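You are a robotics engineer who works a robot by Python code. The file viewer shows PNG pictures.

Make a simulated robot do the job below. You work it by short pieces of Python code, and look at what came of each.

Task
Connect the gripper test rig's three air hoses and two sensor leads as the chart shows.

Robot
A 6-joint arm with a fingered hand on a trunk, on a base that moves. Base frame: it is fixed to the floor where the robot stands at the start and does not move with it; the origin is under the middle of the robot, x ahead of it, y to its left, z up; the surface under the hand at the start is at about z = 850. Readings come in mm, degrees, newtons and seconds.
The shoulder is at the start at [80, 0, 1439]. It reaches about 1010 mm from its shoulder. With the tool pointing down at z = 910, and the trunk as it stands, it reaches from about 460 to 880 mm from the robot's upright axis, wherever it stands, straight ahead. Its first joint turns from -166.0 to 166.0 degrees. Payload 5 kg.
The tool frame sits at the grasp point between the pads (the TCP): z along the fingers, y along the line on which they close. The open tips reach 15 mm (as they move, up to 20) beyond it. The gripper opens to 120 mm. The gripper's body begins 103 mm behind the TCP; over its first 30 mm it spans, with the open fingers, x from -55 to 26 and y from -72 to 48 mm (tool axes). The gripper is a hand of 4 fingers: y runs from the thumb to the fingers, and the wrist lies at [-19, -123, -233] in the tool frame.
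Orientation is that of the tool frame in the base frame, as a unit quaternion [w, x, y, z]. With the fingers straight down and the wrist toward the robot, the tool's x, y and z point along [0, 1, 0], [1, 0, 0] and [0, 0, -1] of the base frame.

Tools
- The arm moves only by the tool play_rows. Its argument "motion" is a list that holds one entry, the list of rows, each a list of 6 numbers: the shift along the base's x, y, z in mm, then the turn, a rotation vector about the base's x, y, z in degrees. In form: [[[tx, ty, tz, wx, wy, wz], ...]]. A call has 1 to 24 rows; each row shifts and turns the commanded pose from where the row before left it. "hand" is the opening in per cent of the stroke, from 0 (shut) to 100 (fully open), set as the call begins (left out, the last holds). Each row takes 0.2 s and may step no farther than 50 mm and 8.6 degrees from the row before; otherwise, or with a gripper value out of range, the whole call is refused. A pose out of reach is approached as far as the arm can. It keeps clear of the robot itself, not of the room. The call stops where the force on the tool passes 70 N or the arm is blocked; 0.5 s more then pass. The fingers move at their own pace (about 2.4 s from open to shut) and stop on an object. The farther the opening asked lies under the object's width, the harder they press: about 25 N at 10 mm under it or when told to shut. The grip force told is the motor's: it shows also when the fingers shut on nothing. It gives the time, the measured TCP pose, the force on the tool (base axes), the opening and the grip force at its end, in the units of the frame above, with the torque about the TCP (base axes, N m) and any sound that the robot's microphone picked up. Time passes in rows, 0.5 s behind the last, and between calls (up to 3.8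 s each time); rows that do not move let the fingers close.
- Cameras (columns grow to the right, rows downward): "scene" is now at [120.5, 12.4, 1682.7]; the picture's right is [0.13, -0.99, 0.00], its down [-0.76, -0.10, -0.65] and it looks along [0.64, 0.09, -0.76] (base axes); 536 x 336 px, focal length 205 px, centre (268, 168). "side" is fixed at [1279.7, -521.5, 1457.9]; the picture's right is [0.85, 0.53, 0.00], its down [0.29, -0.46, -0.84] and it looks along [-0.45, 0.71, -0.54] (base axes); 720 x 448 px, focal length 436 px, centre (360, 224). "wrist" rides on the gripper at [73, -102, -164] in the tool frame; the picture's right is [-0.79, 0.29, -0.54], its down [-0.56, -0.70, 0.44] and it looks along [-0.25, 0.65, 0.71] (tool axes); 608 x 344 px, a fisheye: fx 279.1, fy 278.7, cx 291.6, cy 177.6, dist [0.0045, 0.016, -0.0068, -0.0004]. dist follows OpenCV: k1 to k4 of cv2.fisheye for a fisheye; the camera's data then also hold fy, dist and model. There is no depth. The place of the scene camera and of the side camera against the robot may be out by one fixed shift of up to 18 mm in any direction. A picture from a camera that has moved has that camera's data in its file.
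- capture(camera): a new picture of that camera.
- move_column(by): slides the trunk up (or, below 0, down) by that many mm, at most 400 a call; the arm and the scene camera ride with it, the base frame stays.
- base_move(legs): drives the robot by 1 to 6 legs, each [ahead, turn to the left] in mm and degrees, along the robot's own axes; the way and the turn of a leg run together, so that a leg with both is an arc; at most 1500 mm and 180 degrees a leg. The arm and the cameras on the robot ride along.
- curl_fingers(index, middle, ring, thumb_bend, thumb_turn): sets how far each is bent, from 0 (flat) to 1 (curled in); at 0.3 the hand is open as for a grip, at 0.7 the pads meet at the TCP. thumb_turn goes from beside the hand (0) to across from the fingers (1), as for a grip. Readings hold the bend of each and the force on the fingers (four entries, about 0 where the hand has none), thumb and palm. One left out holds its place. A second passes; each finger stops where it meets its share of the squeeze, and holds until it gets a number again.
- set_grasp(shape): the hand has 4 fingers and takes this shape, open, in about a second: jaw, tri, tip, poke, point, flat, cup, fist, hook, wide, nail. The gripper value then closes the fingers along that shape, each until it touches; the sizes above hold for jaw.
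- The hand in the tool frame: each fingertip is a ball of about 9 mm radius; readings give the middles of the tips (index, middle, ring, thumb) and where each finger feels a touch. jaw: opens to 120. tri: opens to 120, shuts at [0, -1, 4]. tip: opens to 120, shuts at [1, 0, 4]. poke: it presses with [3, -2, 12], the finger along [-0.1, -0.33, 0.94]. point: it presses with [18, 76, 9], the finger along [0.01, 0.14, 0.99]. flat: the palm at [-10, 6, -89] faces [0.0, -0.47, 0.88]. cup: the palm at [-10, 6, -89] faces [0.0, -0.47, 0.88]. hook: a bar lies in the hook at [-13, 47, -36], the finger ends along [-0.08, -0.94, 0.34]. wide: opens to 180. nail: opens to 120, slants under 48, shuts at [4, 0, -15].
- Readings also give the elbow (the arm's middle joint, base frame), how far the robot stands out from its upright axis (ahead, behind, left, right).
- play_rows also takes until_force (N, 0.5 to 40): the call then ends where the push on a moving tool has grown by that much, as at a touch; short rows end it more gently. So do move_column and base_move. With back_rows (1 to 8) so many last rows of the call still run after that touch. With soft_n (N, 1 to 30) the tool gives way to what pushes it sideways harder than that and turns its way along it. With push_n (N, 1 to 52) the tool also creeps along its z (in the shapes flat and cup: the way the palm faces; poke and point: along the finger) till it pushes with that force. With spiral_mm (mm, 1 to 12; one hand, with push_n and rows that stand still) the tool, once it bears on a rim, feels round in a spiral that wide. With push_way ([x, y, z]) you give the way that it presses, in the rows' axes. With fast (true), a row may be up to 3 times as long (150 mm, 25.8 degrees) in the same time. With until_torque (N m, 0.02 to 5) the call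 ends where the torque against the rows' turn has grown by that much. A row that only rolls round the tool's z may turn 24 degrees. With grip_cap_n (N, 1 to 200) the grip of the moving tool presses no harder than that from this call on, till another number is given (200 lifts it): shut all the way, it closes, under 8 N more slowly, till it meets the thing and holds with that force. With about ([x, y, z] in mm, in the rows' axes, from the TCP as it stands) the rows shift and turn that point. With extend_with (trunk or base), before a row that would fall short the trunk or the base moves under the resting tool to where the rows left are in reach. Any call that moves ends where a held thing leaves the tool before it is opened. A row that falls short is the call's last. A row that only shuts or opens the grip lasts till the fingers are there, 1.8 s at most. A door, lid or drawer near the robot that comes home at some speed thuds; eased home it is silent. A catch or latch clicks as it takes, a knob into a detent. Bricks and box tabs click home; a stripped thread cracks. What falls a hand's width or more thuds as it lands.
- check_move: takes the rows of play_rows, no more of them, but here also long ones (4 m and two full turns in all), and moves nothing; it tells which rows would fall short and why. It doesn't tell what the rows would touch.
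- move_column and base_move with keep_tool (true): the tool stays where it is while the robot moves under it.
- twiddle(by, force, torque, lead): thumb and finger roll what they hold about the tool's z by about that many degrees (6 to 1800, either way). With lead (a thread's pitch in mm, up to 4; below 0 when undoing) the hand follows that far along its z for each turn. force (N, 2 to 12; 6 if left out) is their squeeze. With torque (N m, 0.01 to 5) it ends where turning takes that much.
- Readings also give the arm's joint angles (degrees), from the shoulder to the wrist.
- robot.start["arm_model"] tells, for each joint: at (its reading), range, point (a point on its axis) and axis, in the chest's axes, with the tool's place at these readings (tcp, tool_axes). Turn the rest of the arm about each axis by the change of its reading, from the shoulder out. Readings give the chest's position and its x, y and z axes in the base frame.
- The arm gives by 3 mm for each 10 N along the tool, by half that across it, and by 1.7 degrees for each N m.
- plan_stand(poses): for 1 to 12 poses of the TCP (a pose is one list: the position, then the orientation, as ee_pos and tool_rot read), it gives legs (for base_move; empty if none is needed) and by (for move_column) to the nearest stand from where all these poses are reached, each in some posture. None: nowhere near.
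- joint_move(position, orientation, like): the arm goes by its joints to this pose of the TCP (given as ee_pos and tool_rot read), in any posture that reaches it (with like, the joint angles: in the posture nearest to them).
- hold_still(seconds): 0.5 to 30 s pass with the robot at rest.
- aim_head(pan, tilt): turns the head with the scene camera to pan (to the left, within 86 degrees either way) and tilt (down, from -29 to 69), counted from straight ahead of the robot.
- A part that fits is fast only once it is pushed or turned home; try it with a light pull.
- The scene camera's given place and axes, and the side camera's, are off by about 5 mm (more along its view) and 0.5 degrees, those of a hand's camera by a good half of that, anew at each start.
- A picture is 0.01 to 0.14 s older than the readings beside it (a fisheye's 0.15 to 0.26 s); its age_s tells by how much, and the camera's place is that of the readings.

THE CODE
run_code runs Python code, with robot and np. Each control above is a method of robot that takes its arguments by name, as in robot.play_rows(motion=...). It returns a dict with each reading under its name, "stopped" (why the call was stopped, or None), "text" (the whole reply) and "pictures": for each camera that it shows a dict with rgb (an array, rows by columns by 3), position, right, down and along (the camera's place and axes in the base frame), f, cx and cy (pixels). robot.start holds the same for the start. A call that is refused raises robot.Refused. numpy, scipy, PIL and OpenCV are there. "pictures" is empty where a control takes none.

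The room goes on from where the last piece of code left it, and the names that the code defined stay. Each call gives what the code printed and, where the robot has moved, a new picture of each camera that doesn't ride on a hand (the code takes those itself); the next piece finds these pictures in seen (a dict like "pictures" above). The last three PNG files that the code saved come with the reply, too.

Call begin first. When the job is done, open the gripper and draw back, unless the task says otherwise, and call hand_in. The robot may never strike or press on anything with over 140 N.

Request:
begin()

```text
The code runs in /workdir/runs/start0.
time_s: 0.0
ee_pos: [637.2, 322.2, 1216.0]
tool_rot: [0.0, 0.707, 0.707, 0.0]
ft_force: [-0.4, -0.1, 0.1]
wrist_torque: [0.02, -0.01, 0.03]
grip_width: 119.6
finger_force: 0.0
shape: jaw
bend: [0.3, 0.3, 0.3, 0.3, 0.97]
finger forces: [0.0, 0.0, 0.0, 0.0, 0.0, 0.1]
fingertips: [[8.1, 68.2, 4.6], [-13.7, 69.1, 5.0], [-36.6, 68.6, -0.3], [0.7, -69.2, 1.7]]
joint angles: [-35.0, 45.5, 0.0, 102.5, -22.3, -114.7, 19.5]
elbow: [337.4, 178.3, 1180.8]
trunk travel left (down, up): [-718.0, 122.0]
robot x, y, heading: [1.2, -2.3, 0.3]
stands out: [729.0, 296.0, 414.0, 338.0]
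chest position: [0.2, -0.6, 1438.5]
chest axes: [[1.0, 0.0, -0.0001], [0.0, 1.0, -0.0001], [0.0001, 0.0001, 1.0]]
head pan, tilt: [7.6, 49.8]
at 0 s; pictures: scene, side
```

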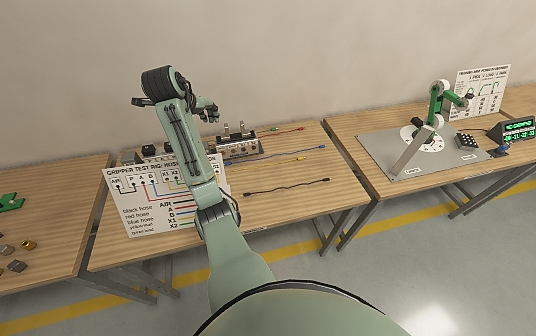

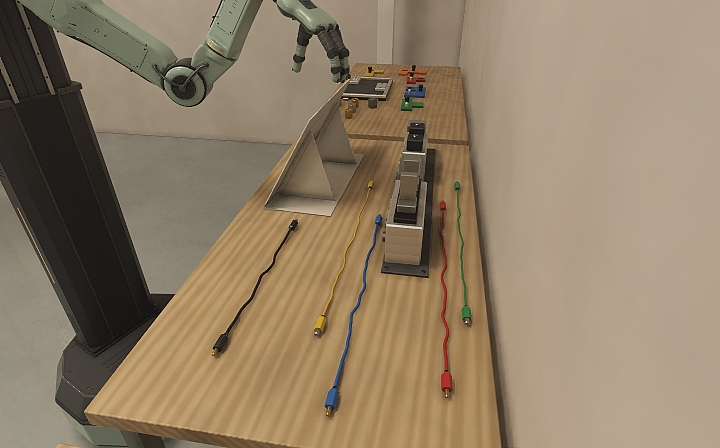

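```python
from PIL import Image
import cv2, json
print(robot.start.keys())
print(robot.start['arm_model'])
print(robot.start['text'])
def save(p,name,scale=2,box=None):
    im=Image.fromarray(p['rgb'])
    if box: im=im.crop(box)
    im=im.resize((int(im.width*scale),int(im.height*scale)),Image.LANCZOS)
    im.save(name)
r=robot.capture(camera='wrist')
print(r.keys()); 
w=r['pictures']['wrist']; print({k:v for k,v in w.items() if k!='rgb'})
save(w,'w.png',2)
s=robot.start['pictures']['scene']
save(s,'s.png',5,(90,100,350,250))
```

```text
dict_keys(['stopped', 'text', 'time_s', 'ee_pos', 'tool_rot', 'ft_force', 'wrist_torque', 'grip_width', 'finger_force', 'shape', 'bend', 'finger forces', 'fingertips', 'joint angles', 'elbow', 'trunk travel left (down, up)', 'robot x, y, heading', 'stands out', 'chest position', 'chest axes', 'head pan, tilt', 'pictures', 'arm_model'])
{'at': [-34.97, 45.53, 0.0, 102.55, -22.28, -114.66, 19.49], 'range': [[-164.0, 164.0], [-66.0, 124.0], [0.0, 0.0], [2.0, 147.0], [-164.0, 164.0], [-115.0, 115.0], [-172.0, 172.0]], 'point': [[79.8, -0.2, 105.1], [79.9, -0.2, 0.1], [151.3, 49.8, -85.5], [340.2, 181.9, -257.4], [414.2, 233.7, -185.6], [514.3, 303.7, 10.6], [556.4, 303.8, -45.3]], 'axis': [[0.0001, 0.0001, -1.0], [0.5732, -0.8194, 0.0], [0.0, 0.0, 0.0], [0.5732, -0.8194, 0.0], [0.4331, 0.3029, 0.8489], [0.2666, -0.9427, 0.2004], [0.6018, 0.0004, -0.7987]], 'slides': [False, False, False, False, False, False, False], 'tcp': [637.2, 323.3, -222.4], 'tool_axes': [[-0.0002, 1.0, 0.0004], [1.0, 0.0002, 0.0], [0.0, 0.0004, -1.0]]}
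time_s: 0.0
ee_pos: [637.2, 322.2, 1216.0]
tool_rot: [0.0, 0.707, 0.707, 0.0]
ft_force: [-0.4, -0.1, 0.1]
wrist_torque: [0.02, -0.01, 0.03]
grip_width: 119.6
finger_force: 0.0
shape: jaw
bend: [0.3, 0.3, 0.3, 0.3, 0.97]
finger forces: [0.0, 0.0, 0.0, 0.0, 0.0, 0.1]
fingertips: [[8.1, 68.2, 4.6], [-13.7, 69.1, 5.0], [-36.6, 68.6, -0.3], [0.7, -69.2, 1.7]]
joint angles: [-35.0, 45.5, 0.0, 102.5, -22.3, -114.7, 19.5]
elbow: [337.4, 178.3, 1180.8]
trunk travel left (down, up): [-718.0, 122.0]
robot x, y, heading: [1.2, -2.3, 0.3]
stands out: [729.0, 296.0, 414.0, 338.0]
chest position: [0.2, -0.6, 1438.5]
chest axes: [[1.0, 0.0, -0.0001], [0.0, 1.0, -0.0001], [0.0001, 0.0001, 1.0]]
head pan, tilt: [7.6, 49.8]
dict_keys(['stopped', 'text', 'taken', 'pictures'])
{'position': array([ 536.3,  396.8, 1379.6]), 'right': array([ 0.2881, -0.7886,  0.5432]), 'down': array([-0.7005, -0.5603, -0.4419]), 'along': array([ 0.6529, -0.2533, -0.7139]), 'f': 279.1, 'cx': 291.6, 'cy': 177.6, 'fy': 278.7, 'dist': array([ 0.0045,  0.016 , -0.0068, -0.0004]), 'model': 'fisheye', 'age_s': 0.23}
at 0 s; pictures: w.png, s.png
```

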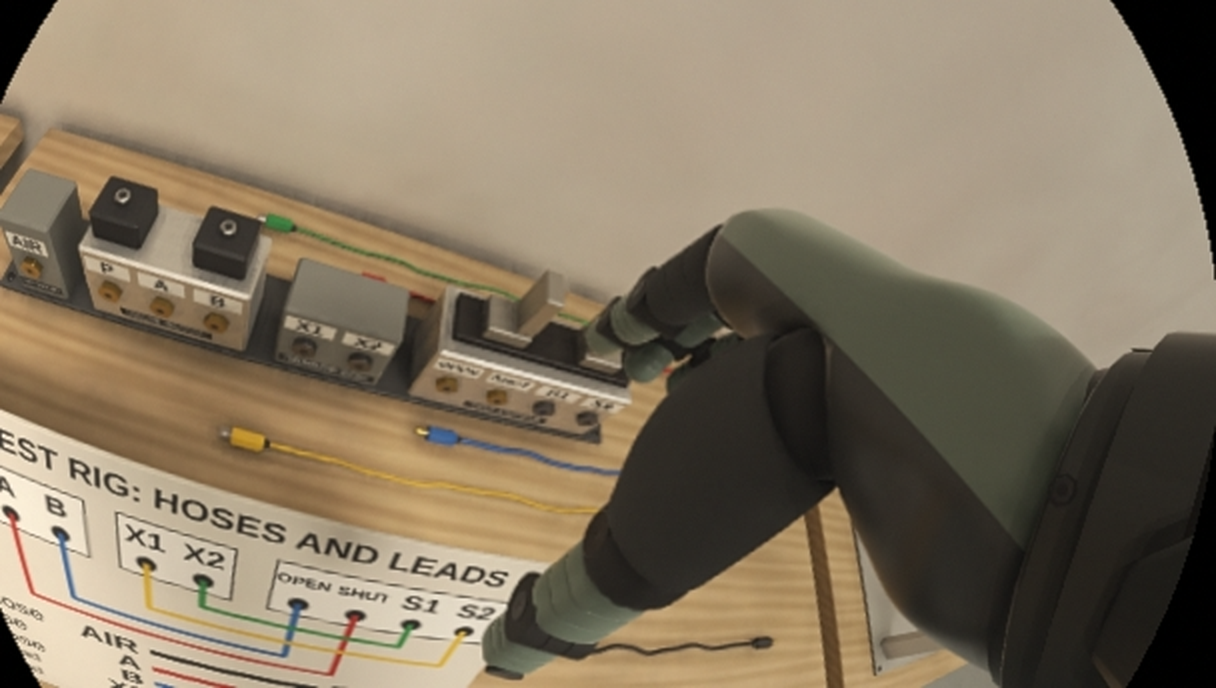

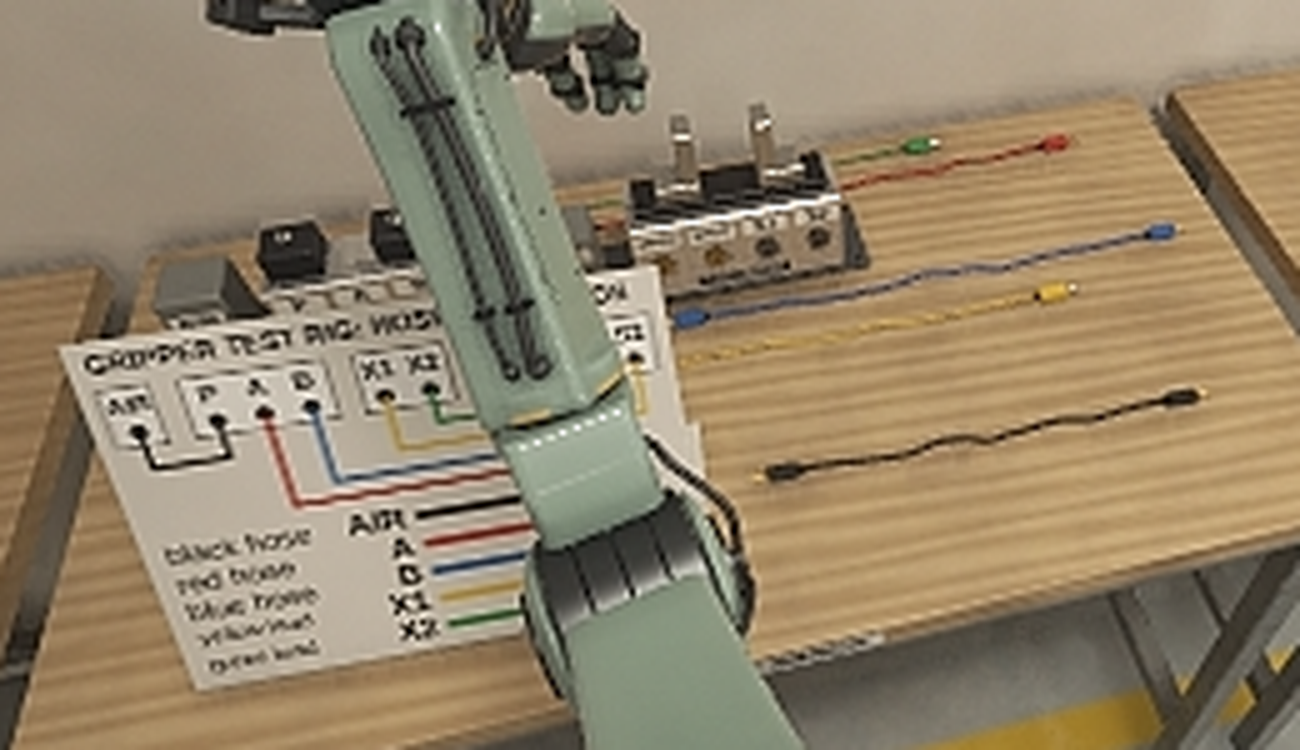

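```python
from scipy.spatial.transform import Rotation as Rot
np.set_printoptions(precision=2,suppress=True,linewidth=160)
def ray(p,u,v):
    if p.get('model')=='fisheye':
        K=np.array([[p['f'],0,p['cx']],[0,p['fy'],p['cy']],[0,0,1.]])
        xd=(u-p['cx'])/p['f']; yd=(v-p['cy'])/p['fy']; td=np.hypot(xd,yd); k=p['dist']; t=td
        for _ in range(20):
            f=t*(1+k[0]*t**2+k[1]*t**4+k[2]*t**6+k[3]*t**8)-td
            df=1+3*k[0]*t**2+5*k[1]*t**4+7*k[2]*t**6+9*k[3]*t**8
            t-=f/df
        s=np.sin(t)/max(td,1e-9)
        d=np.array([xd*s,yd*s,np.cos(t)])
    else:
        d=np.array([(u-p['cx'])/p['f'],(v-p['cy'])/p['f'],1.])
    d=d[0]*np.array(p['right'])+d[1]*np.array(p['down'])+d[2]*np.array(p['along'])
    return np.array(p['position'],float),d/np.linalg.norm(d)
def proj(p,X):
    X=np.atleast_2d(np.array(X,float))-np.array(p['position'])
    x=X@np.array(p['right']);y=X@np.array(p['down']);z=X@np.array(p['along'])
    if p.get('model')=='fisheye':
        r=np.hypot(x,y);t=np.arctan2(r,z);k=p['dist']
        td=t*(1+k[0]*t**2+k[1]*t**4+k[2]*t**6+k[3]*t**8)
        s=td/np.maximum(r,1e-9)
        return np.stack([p['cx']+p['f']*x*s,p['cy']+p['fy']*y*s],-1).squeeze()
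    return np.stack([p['cx']+p['f']*x/z,p['cy']+p['f']*y/z],-1).squeeze()
def onz(p,u,v,z):
    o,d=ray(p,u,v); return o+d*(z-o[2])/d[2]
def tri(obs):
    A=np.zeros((3,3));b=np.zeros(3);L=[]
    for p,u,v in obs:
        o,d=ray(p,u,v);M=np.eye(3)-np.outer(d,d);A+=M;b+=M@o;L.append((o,M))
    X=np.linalg.solve(A,b)
    return X,np.array([np.linalg.norm(M@(X-o)) for o,M in L])
S0=robot.start['pictures']['scene'];D0=robot.start['pictures']['side'];W0=w
for n,(a,b) in dict(black_r=((90+1182/5,100+397/5),(220,344)),black_l=((90+785/5,100+471/5),(293,225)),blue_r=((90+1160/5,100+232/5),(331,398)),blue_l=((90+690/5,100+318/5),(378,219)),yel_r=((90+1052/5,100+293/5),(320,324)),red_r=((90+1055/5,100+143/5),(446,381)),gr_r=((90+918/5,100+146/5),(466,314))).items():
    print(n,*tri([(S0,*a),(D0,*b)]))
for n,uv in dict(ch1=(265,207),ch2=(331,215),ch3=(362,155),rig1=(381,273),rig2=(429,277),tb1=(85,413),tb2=(500,447),tb3=(469,146),yl=(371,185),rl=(442,205),gl=(457,186)).items():
    print(n,onz(D0,*uv,850))
print(tri([(S0,90+660/5,100+267/5),(D0,346,82)]))
save(D0,'d.png',4,(240,60,520,300))
```

```text
black_r [ 778.84 -196.89  855.46] [0.08 0.08]
black_l [637.04 180.94 855.87] [2.05 2.05]
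blue_r [1013.4  -182.95  859.97] [0.61 0.61]
blue_l [809.18 317.86 860.29] [3.48 3.48]
yel_r [902.62 -62.74 857.51] [0.74 0.74]
red_r [1154.26  -58.41  862.67] [1.53 1.53]
gr_r [1126.64  109.71  859.97] [3.4 3.4]
ch1 [506.93 215.12 850.  ]
ch2 [684.98 277.48 850.  ]
ch3 [546.25 655.83 850.  ]
rig1 [919.63 136.8  850.  ]
rig2 [1014.65  180.47  850.  ]
tb1 [ 703.3  -401.56  850.  ]
tb2 [1260.89 -114.14  850.  ]
tb3 [828.62 927.49 850.  ]
yl [686.51 482.26 850.  ]
rl [914.49 484.79 850.  ]
gl [907.37 613.79 850.  ]
(array([ 678.61,  295.57, 1150.75]), array([58.48, 58.48]))
at 0 s; pictures: d.png
```

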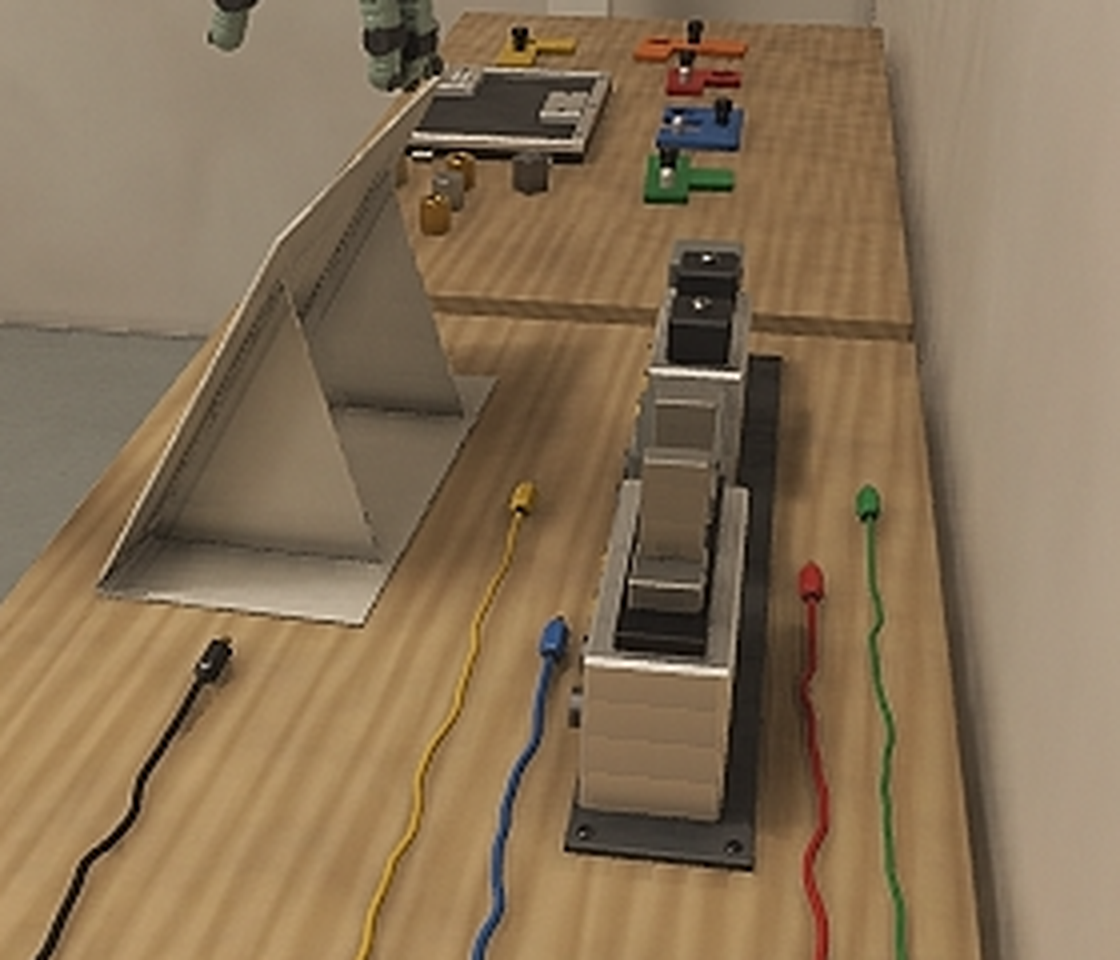

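```python
AM=robot.start['arm_model']
Q0=np.array(AM['at']);PT=np.array(AM['point']);AX=np.array(AM['axis']);RNG=np.array(AM['range'])
TCP0=np.array(AM['tcp']);TA0=np.array(AM['tool_axes']).T
def q2R(q): return Rot.from_quat([q[1],q[2],q[3],q[0]]).as_matrix()
def R2q(R):
    q=Rot.from_matrix(R).as_quat(); return [float(q[3]),float(q[0]),float(q[1]),float(q[2])]
def rv(v): return Rot.from_rotvec(np.radians(np.array(v,float))).as_matrix()
def fk(q,cp,cR):
    R=np.eye(3);t=np.zeros(3);pts=[]
    for i in range(7):
        pts.append(R@PT[i]+t)
        if i==2: continue
        Ri=rv(AX[i]/np.linalg.norm(AX[i])*(q[i]-Q0[i]))
        t=t+R@(PT[i]-Ri@PT[i]);R=R@Ri
    pts=np.array(pts)@cR.T+cp
    return cR@(R@TCP0+t)+cp, cR@R@TA0, pts
ST=dict(robot.start)
def upd(r):
    global ST
    if 'ee_pos' in r: ST=r
    return r
def pos(): return np.array(ST['ee_pos'],float)
def rot(): return q2R(ST['tool_rot'])
def chest(): return np.array(ST['chest position'],float),np.array(ST['chest axes'],float).T
print(fk(ST['joint angles'],*chest()))
r=robot.check_move(motion=[[[50,-400,0,0,0,0]]]);print(r)
save(D0,'d.png',3,(0,0,360,448))
```

```text
(array([ 637.02,  322.8 , 1215.31]), array([[-0.,  1., -0.],
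       [ 1.,  0., -0.],
       [-0., -0., -1.]]), array([[  80.01,   -0.79, 1543.59],
       [  80.1 ,   -0.8 , 1438.59],
       [ 151.43,   49.2 , 1352.93],
       [ 340.17,  181.33, 1180.88],
       [ 414.23,  233.24, 1252.54],
       [ 514.54,  303.47, 1448.55],
       [ 556.54,  303.5 , 1392.58]]))
{'stopped': None, 'text': 'would fall short: row 1 (row 1: joint 5 at its end (1 is at the shoulder); short by 370.0 mm and 0.0 degrees; the last pose is in reach with the trunk moved by 50.0 mm; with extend_with the robot looks for a place from which the rows are in reach)\nfingertips at the last pose, as now bent (base frame): [[755.0, -69.0, 1212.0], [756.0, -91.0, 1211.0], [756.0, -113.0, 1216.0], [618.0, -77.0, 1214.0]]', 'would fall short': 'row 1 (row 1: joint 5 at its end (1 is at the shoulder); short by 370.0 mm and 0.0 degrees; the last pose is in reach with the trunk moved by 50.0 mm; with extend_with the robot looks for a place from which the rows are in reach)', 'fingertips at the last pose, as now bent (base frame)': [[755.0, -69.0, 1212.0], [756.0, -91.0, 1211.0], [756.0, -113.0, 1216.0], [618.0, -77.0, 1214.0]], 'pictures': {}}
at 0 s; pictures: scene, side, d.png
```

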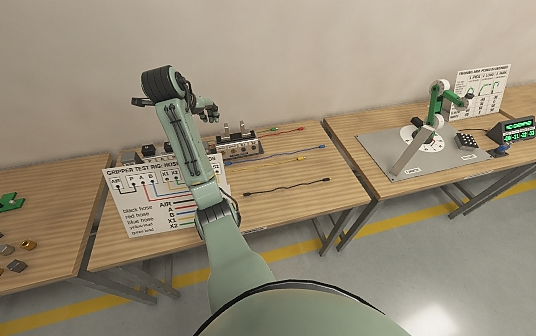

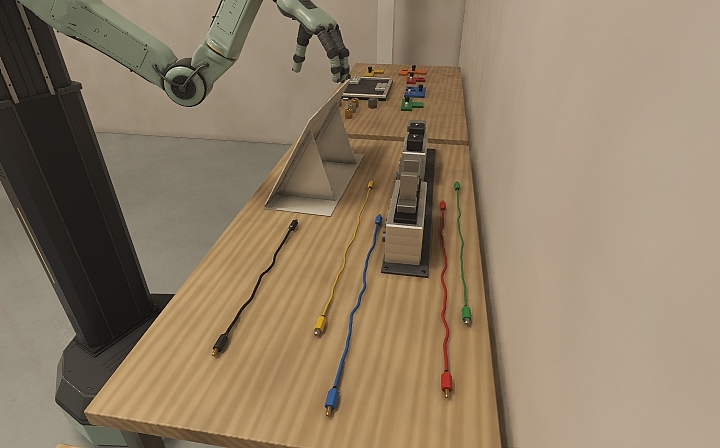

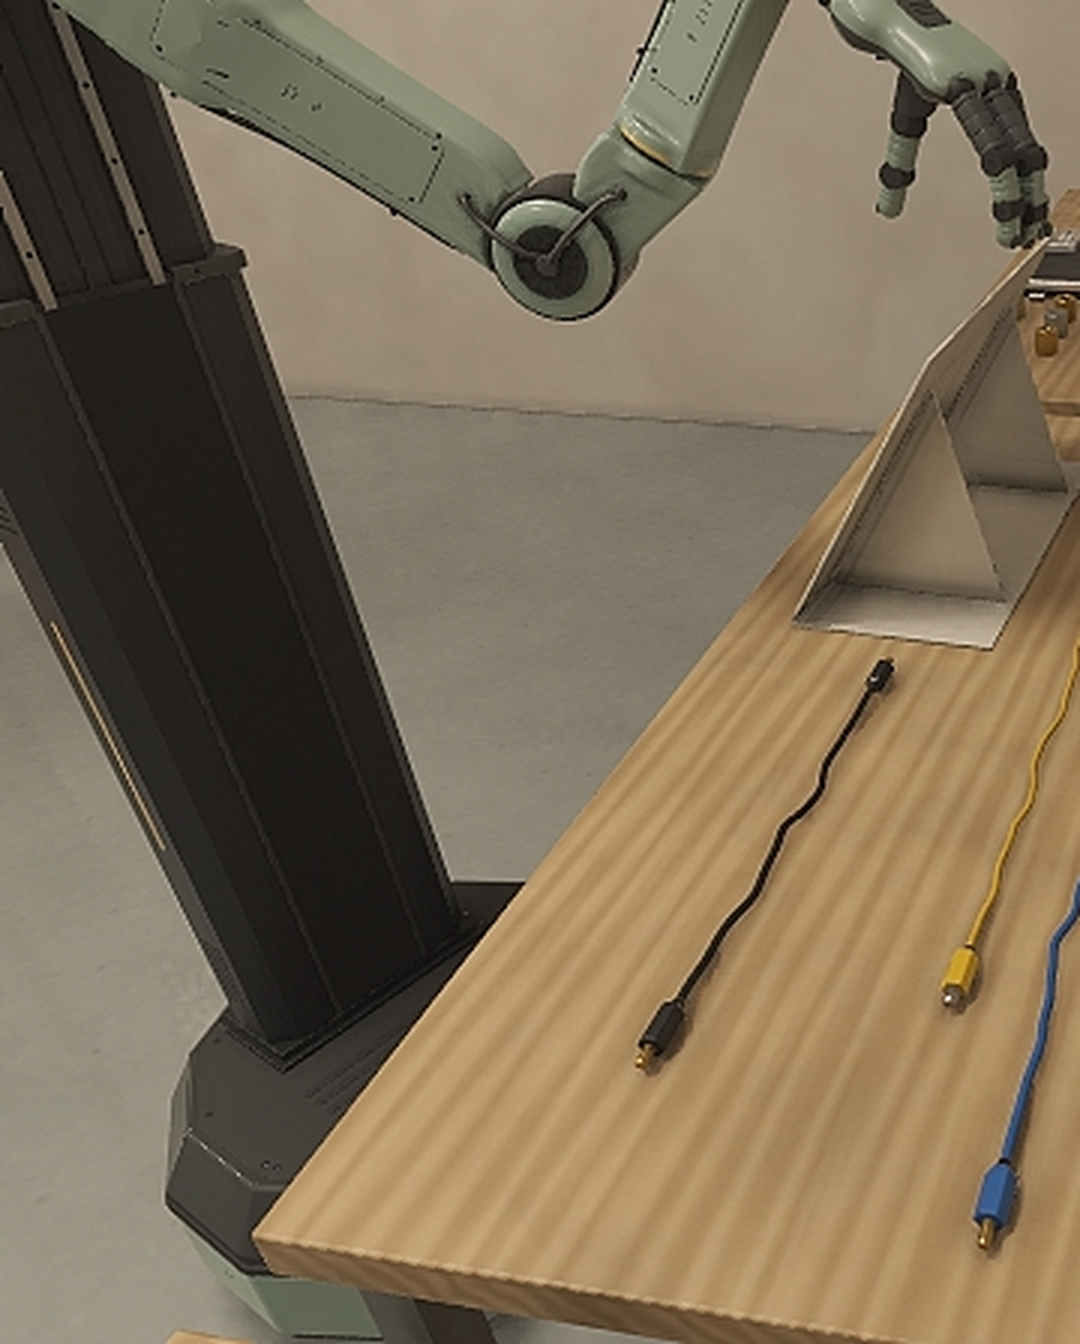

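```python
ANG=22.5
def TR(): return rv([0,0,ANG])
def toT(X): return np.array(X,float)@TR()
def toB(X): return TR()@np.array(X,float)
for o in ([(S0,222,153.4),(D0,309.5,120.3)],[(S0,102,169),(D0,347,80)]):
    X,e=tri(o);print(X,toT(X),e)
def rows_to(p,R=None,step=40,astep=7,p0=None,R0=None):
    p0=pos() if p0 is None else p0; R0=rot() if R0 is None else R0
    d=np.array(p,float)-p0
    w=np.zeros(3) if R is None else np.degrees(Rot.from_matrix(R@R0.T).as_rotvec())
    n=max(1,int(np.ceil(np.linalg.norm(d)/step)),int(np.ceil(np.linalg.norm(w)/astep)))
    return [[float(x) for x in np.r_[d/n,w/n]]]*n
def show(r):
    print('stop:',r['stopped'],'| T',toT(r['ee_pos']),'F',toT(r['ft_force']),'tq',toT(r['wrist_torque']),'w',r['grip_width'],r['finger_force'],'q',r['joint angles'],'t',r['time_s'])
    known=('time_s','ee_pos','tool_rot','ft_force','wrist_torque','grip_width','finger_force','shape','bend','finger forces','fingertips','joint angles','elbow','trunk travel','robot x','stands out','chest','head pan')
    for l in r['text'].split('\n'):
        if not l.startswith(known): print('   >',l)
def play(rows,**k):
    r=upd(robot.play_rows(motion=[[[float(x) for x in a] for a in rows]],**k));return r
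r=upd(robot.move_column(by=100));show(r)
# swing about the first joint
c=np.array([80.,0,0]);rows=[];p=pos()
for i in range(12):
    p2=rv([0,0,-4])@(p-c)+c;rows.append(np.r_[p2-p,0,0,-4]);p=p2
r=play(rows);show(r);print(r['text'])
r=upd(robot.aim_head(pan=35,tilt=52))
S1=robot.capture(camera='scene')['pictures']['scene'];save(S1,'s.png',5,(150,80,400,240))
```

```text
[ 647.82  261.51 1110.36] [ 698.58   -6.3  1110.36] [2.66 2.66]
[ 501.47  653.31 1110.09] [ 713.31  411.68 1110.09] [15.7 15.7]
stop: None | T [ 713.5    55.37 1314.1 ] F [ 0.59 -0.68 -0.9 ] tq [-0.01  0.02 -0.03] w 119.6 0.0 q [-35.0, 45.5, 0.0, 102.5, -22.3, -114.5, 19.5] t 1.8
stop: None | T [ 564.61 -448.07 1315.8 ] F [ 0.35  0.07 -0.7 ] tq [-0.02  0.02 -0.04] w 119.5 0.1 q [13.1, 45.2, 0.0, 103.0, -22.3, -114.5, 19.5] t 5.3
   > joints allow a turn about the tool's z of: [0.0, -80.0]
time_s: 5.3
ee_pos: [693.1, -197.9, 1315.8]
tool_rot: [0.002, 0.934, 0.358, 0.002]
ft_force: [0.3, 0.2, -0.7]
wrist_torque: [-0.03, 0.01, -0.04]
grip_width: 119.5
finger_force: 0.1
shape: jaw
bend: [0.3, 0.3, 0.3, 0.3, 0.97]
finger forces: [0.0, 0.0, 0.0, 0.0, 0.0, 0.1]
fingertips: [[8.1, 68.2, 4.6], [-13.7, 69.1, 5.0], [-36.6, 68.6, -0.3], [0.7, -69.2, 1.7]]
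joint angles: [13.1, 45.2, 0.0, 103.0, -22.3, -114.5, 19.5]
elbow: [386.8, -72.7, 1283.0]
joints allow a turn about the tool's z of: [0.0, -80.0]
trunk travel left (down, up): [-818.0, 22.0]
robot x, y, heading: [1.2, -2.3, 0.3]
stands out: [758.0, 296.0, 338.0, 338.0]
chest position: [1.2, 0.5, 1537.5]
chest axes: [[1.0, 0.0, -0.0002], [0.0, 1.0, -0.0003], [0.0002, 0.0003, 1.0]]
head pan, tilt: [7.6, 49.8]
at 7 s; pictures: scene, side, s.png
```

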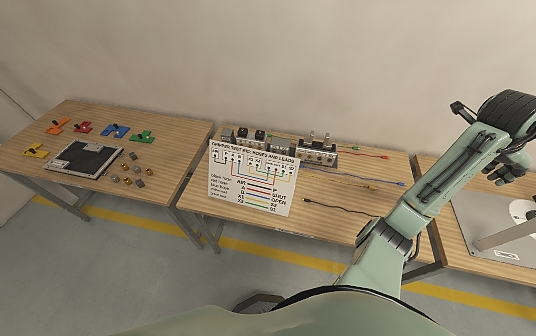

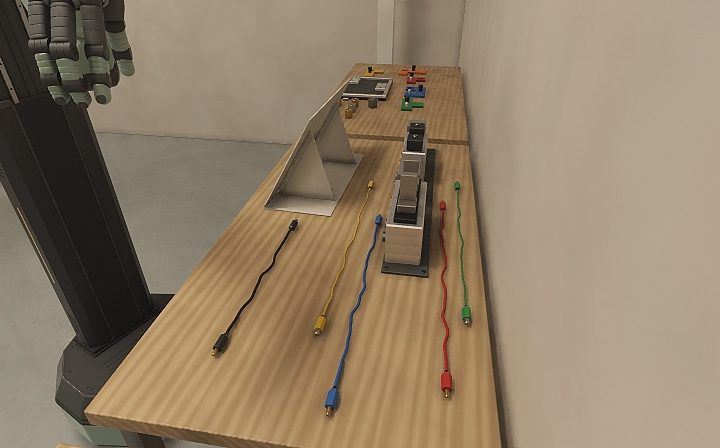

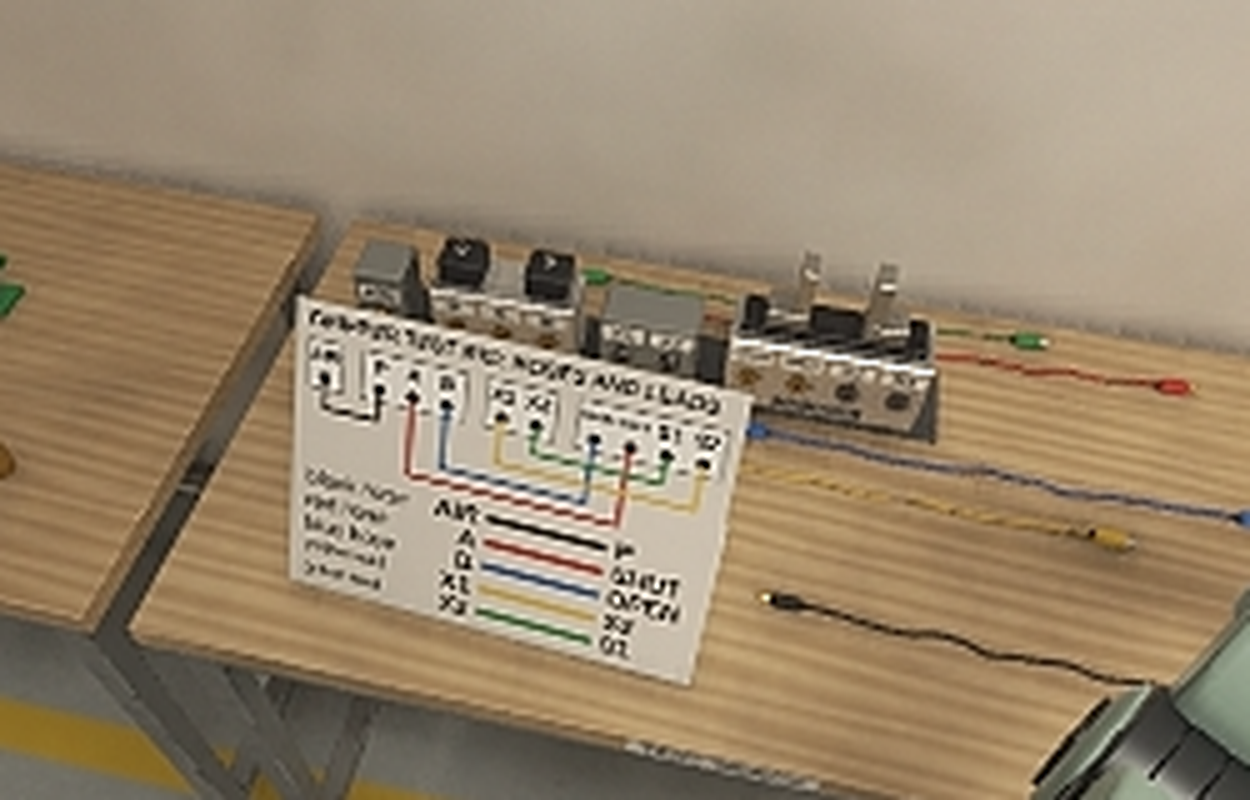

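```python
def s1(x,y): return (S1,150+x/5-.4,80+y/5-.4)
def w0(x,y): return (W0,x/2-.25,y/2-.25)
for n,a,b in [('B',(546,341),(215,323)),('X1',(621,358),(304,348)),('X2',(670,365),(359,363)),('OPEN',(748,377),(446,384)),('SHUT',(797,384),(497,396)),('S1',(847,391),(544,407)),('S2',(898,399),(587,417)),('sol1',(462,247),(123,193)),('sol2',(551,260),(229,227)),('jaw1',(811,256),(556,274)),('grL',(598,275),(279,223)),('blL',(757,431),(443,436))]:
    X,e=tri([s1(*a),w0(*b)]);print(n,X,toT(X),e)
for n,o in [('sol1',[w0(123,193),(D0,240+708/4,60+258/4)]),('sol2',[w0(229,227),(D0,240+702/4,60+302/4)]),('yl',[w0(248,439),(D0,371,184.5)]),('gl',[w0(279,223),(D0,457,185.5)]),('S2',[s1(898,399),(D0,240+575/4,60+708/4)]),('jaw2',[s1(888,268),(D0,240+678/4,60+455/4)]),('chL',[s1(298,295),(D0,347,80)]),('chR',[s1(753,395),(D0,309.5,120.3)])]:
    X,e=tri(o);print(n,X,toT(X),e)
for uv in [(130,637),(355,218),(1250,355),(1030,793)]:
    print(toT(onz(*s1(*uv),850)))
save(S1,'s.png',3,(150,180,450,336))
```

```text
B [727.27 553.09 940.45] [883.57 232.67 940.45] [1.14 1.14]
X1 [771.3  481.32 916.85] [896.78 149.52 916.85] [2.08 2.08]
X2 [794.78 431.35 913.85] [899.35  94.37 913.85] [3.63 3.63]
OPEN [832.62 350.26 909.96] [903.28   4.97 909.96] [3.59 3.59]
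SHUT [853.89 299.22 911.21] [903.4  -50.33 911.21] [3.52 3.52]
S1 [875.72 248.33 911.56] [ 904.1  -105.69  911.56] [3.94 3.94]
S2 [898.64 196.92 909.8 ] [ 905.59 -161.97  909.8 ] [4.28 4.28]
sol1 [ 723.44  657.86 1027.71] [ 920.12  330.93 1027.71] [1.35 1.35]
sol2 [ 752.03  562.11 1038.16] [ 909.9   231.53 1038.16] [2.42 2.42]
jaw1 [ 904.68  332.   1047.26] [ 962.86  -39.48 1047.26] [2.35 2.35]
grL [883.09 593.57 898.88] [1043.02  210.44  898.88] [4.42 4.42]
blL [810.47 319.51 856.5 ] [871.05 -14.97 856.5 ] [4.48 4.48]
sol1 [737.59 677.22 992.27] [940.6  343.41 992.27] [5.12 5.12]
sol2 [776.15 583.81 993.21] [940.48 242.35 993.21] [2.66 2.66]
yl [686.93 483.99 851.56] [819.85 184.27 851.56] [1.35 1.35]
gl [909.   612.94 853.97] [1074.37  218.42  853.97] [2.08 2.08]
S2 [898.18 192.01 910.44] [ 903.29 -166.33  910.44] [5.66 5.66]
jaw2 [ 924.06  251.17 1051.12] [ 949.84 -121.57 1051.12] [7.57 7.57]
chL [ 501.81  656.2  1109.33] [ 714.73  414.21 1109.33] [16.69 16.69]
chR [ 647.97  263.34 1110.68] [ 699.42   -4.68 1110.68] [4.09 4.09]
[480.79 563.35 850.  ]
[1137.1   571.69  850.  ]
[1131.74 -597.28  850.  ]
[ 514.48 -310.85  850.  ]
at 7 s; pictures: s.png
```

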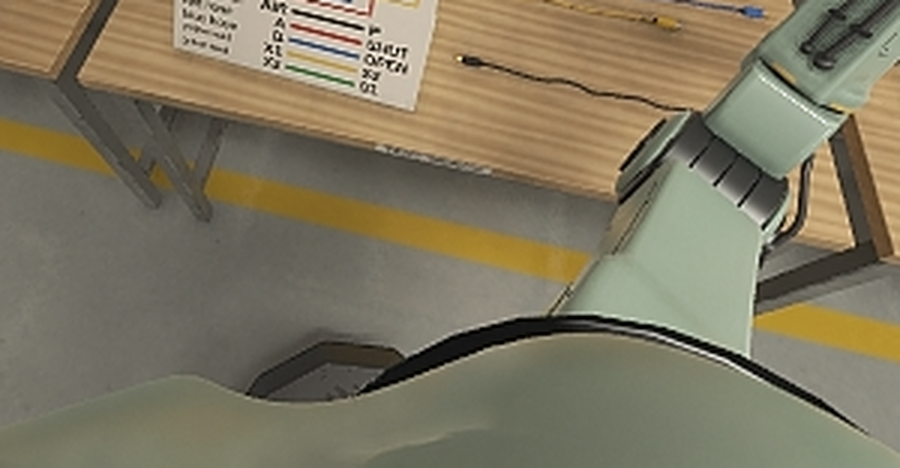

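```python
for sh in ['tip','nail','tri']:
    r=upd(robot.set_grasp(shape=sh));print(sh,r['fingertips'],r['bend'],r['grip_width'])
    for h in (30,15):
        r=play([[0]*6]*3,hand=h);print('  ',h,r['fingertips'],r['bend'],r['grip_width'])
    save(robot.capture(camera='wrist')['pictures']['wrist'],'w_%s.png'%sh,1.5)
```

```text
tip [[1.0, 67.7, 3.4], [-11.2, -3.8, -53.9], [-33.4, -7.0, -60.8], [0.0, -69.6, 1.7]] [0.31, 0.92, 0.93, 0.3, 0.97] 112.3
   30 [[1.5, 25.8, 4.8], [-11.1, -3.7, -56.5], [-33.0, -8.3, -65.7], [0.0, -28.1, 3.4]] [0.57, 0.93, 0.95, 0.58, 1.0] 36.2
   15 [[2.0, 19.4, 4.7], [-10.8, -4.6, -54.5], [-33.8, -8.1, -65.8], [0.5, -19.7, 4.2]] [0.62, 0.93, 0.95, 0.64, 1.0] 17.1
nail [[0.7, 65.8, 5.0], [-10.8, -4.6, -54.5], [-33.8, -8.1, -65.8], [0.1, -68.9, 2.7]] [0.31, 0.93, 0.95, 0.3, 0.97] 116.0
   30 [[3.2, 27.1, -14.3], [-11.3, -4.6, -55.4], [-32.7, -9.8, -65.3], [3.0, -28.4, -17.2]] [0.7, 0.93, 0.95, 0.48, 1.0] 36.6
   15 [[3.5, 18.8, -15.3], [-10.9, -3.5, -56.1], [-32.0, -7.5, -66.0], [3.7, -19.7, -16.7]] [0.73, 0.93, 0.95, 0.48, 1.0] 19.7
tri [[9.5, 67.2, 4.8], [-11.3, 60.8, 5.0], [-32.0, -7.5, -66.0], [1.2, -68.0, 3.4]] [0.31, 0.35, 0.95, 0.31, 0.97] 110.9
   30 [[10.4, 26.6, 4.8], [-11.4, 26.6, 4.0], [-32.0, -7.5, -66.0], [0.5, -28.4, 3.0]] [0.58, 0.58, 0.95, 0.58, 1.0] 36.1
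   15 [[12.0, 17.2, 5.2], [-10.6, 18.7, 4.9], [-32.7, -8.5, -65.1], [-0.6, -19.7, 3.7]] [0.64, 0.64, 0.95, 0.63, 1.0] 19.2
at 22 s; pictures: scene, side, w_tip.png, w_nail.png, w_tri.png
```

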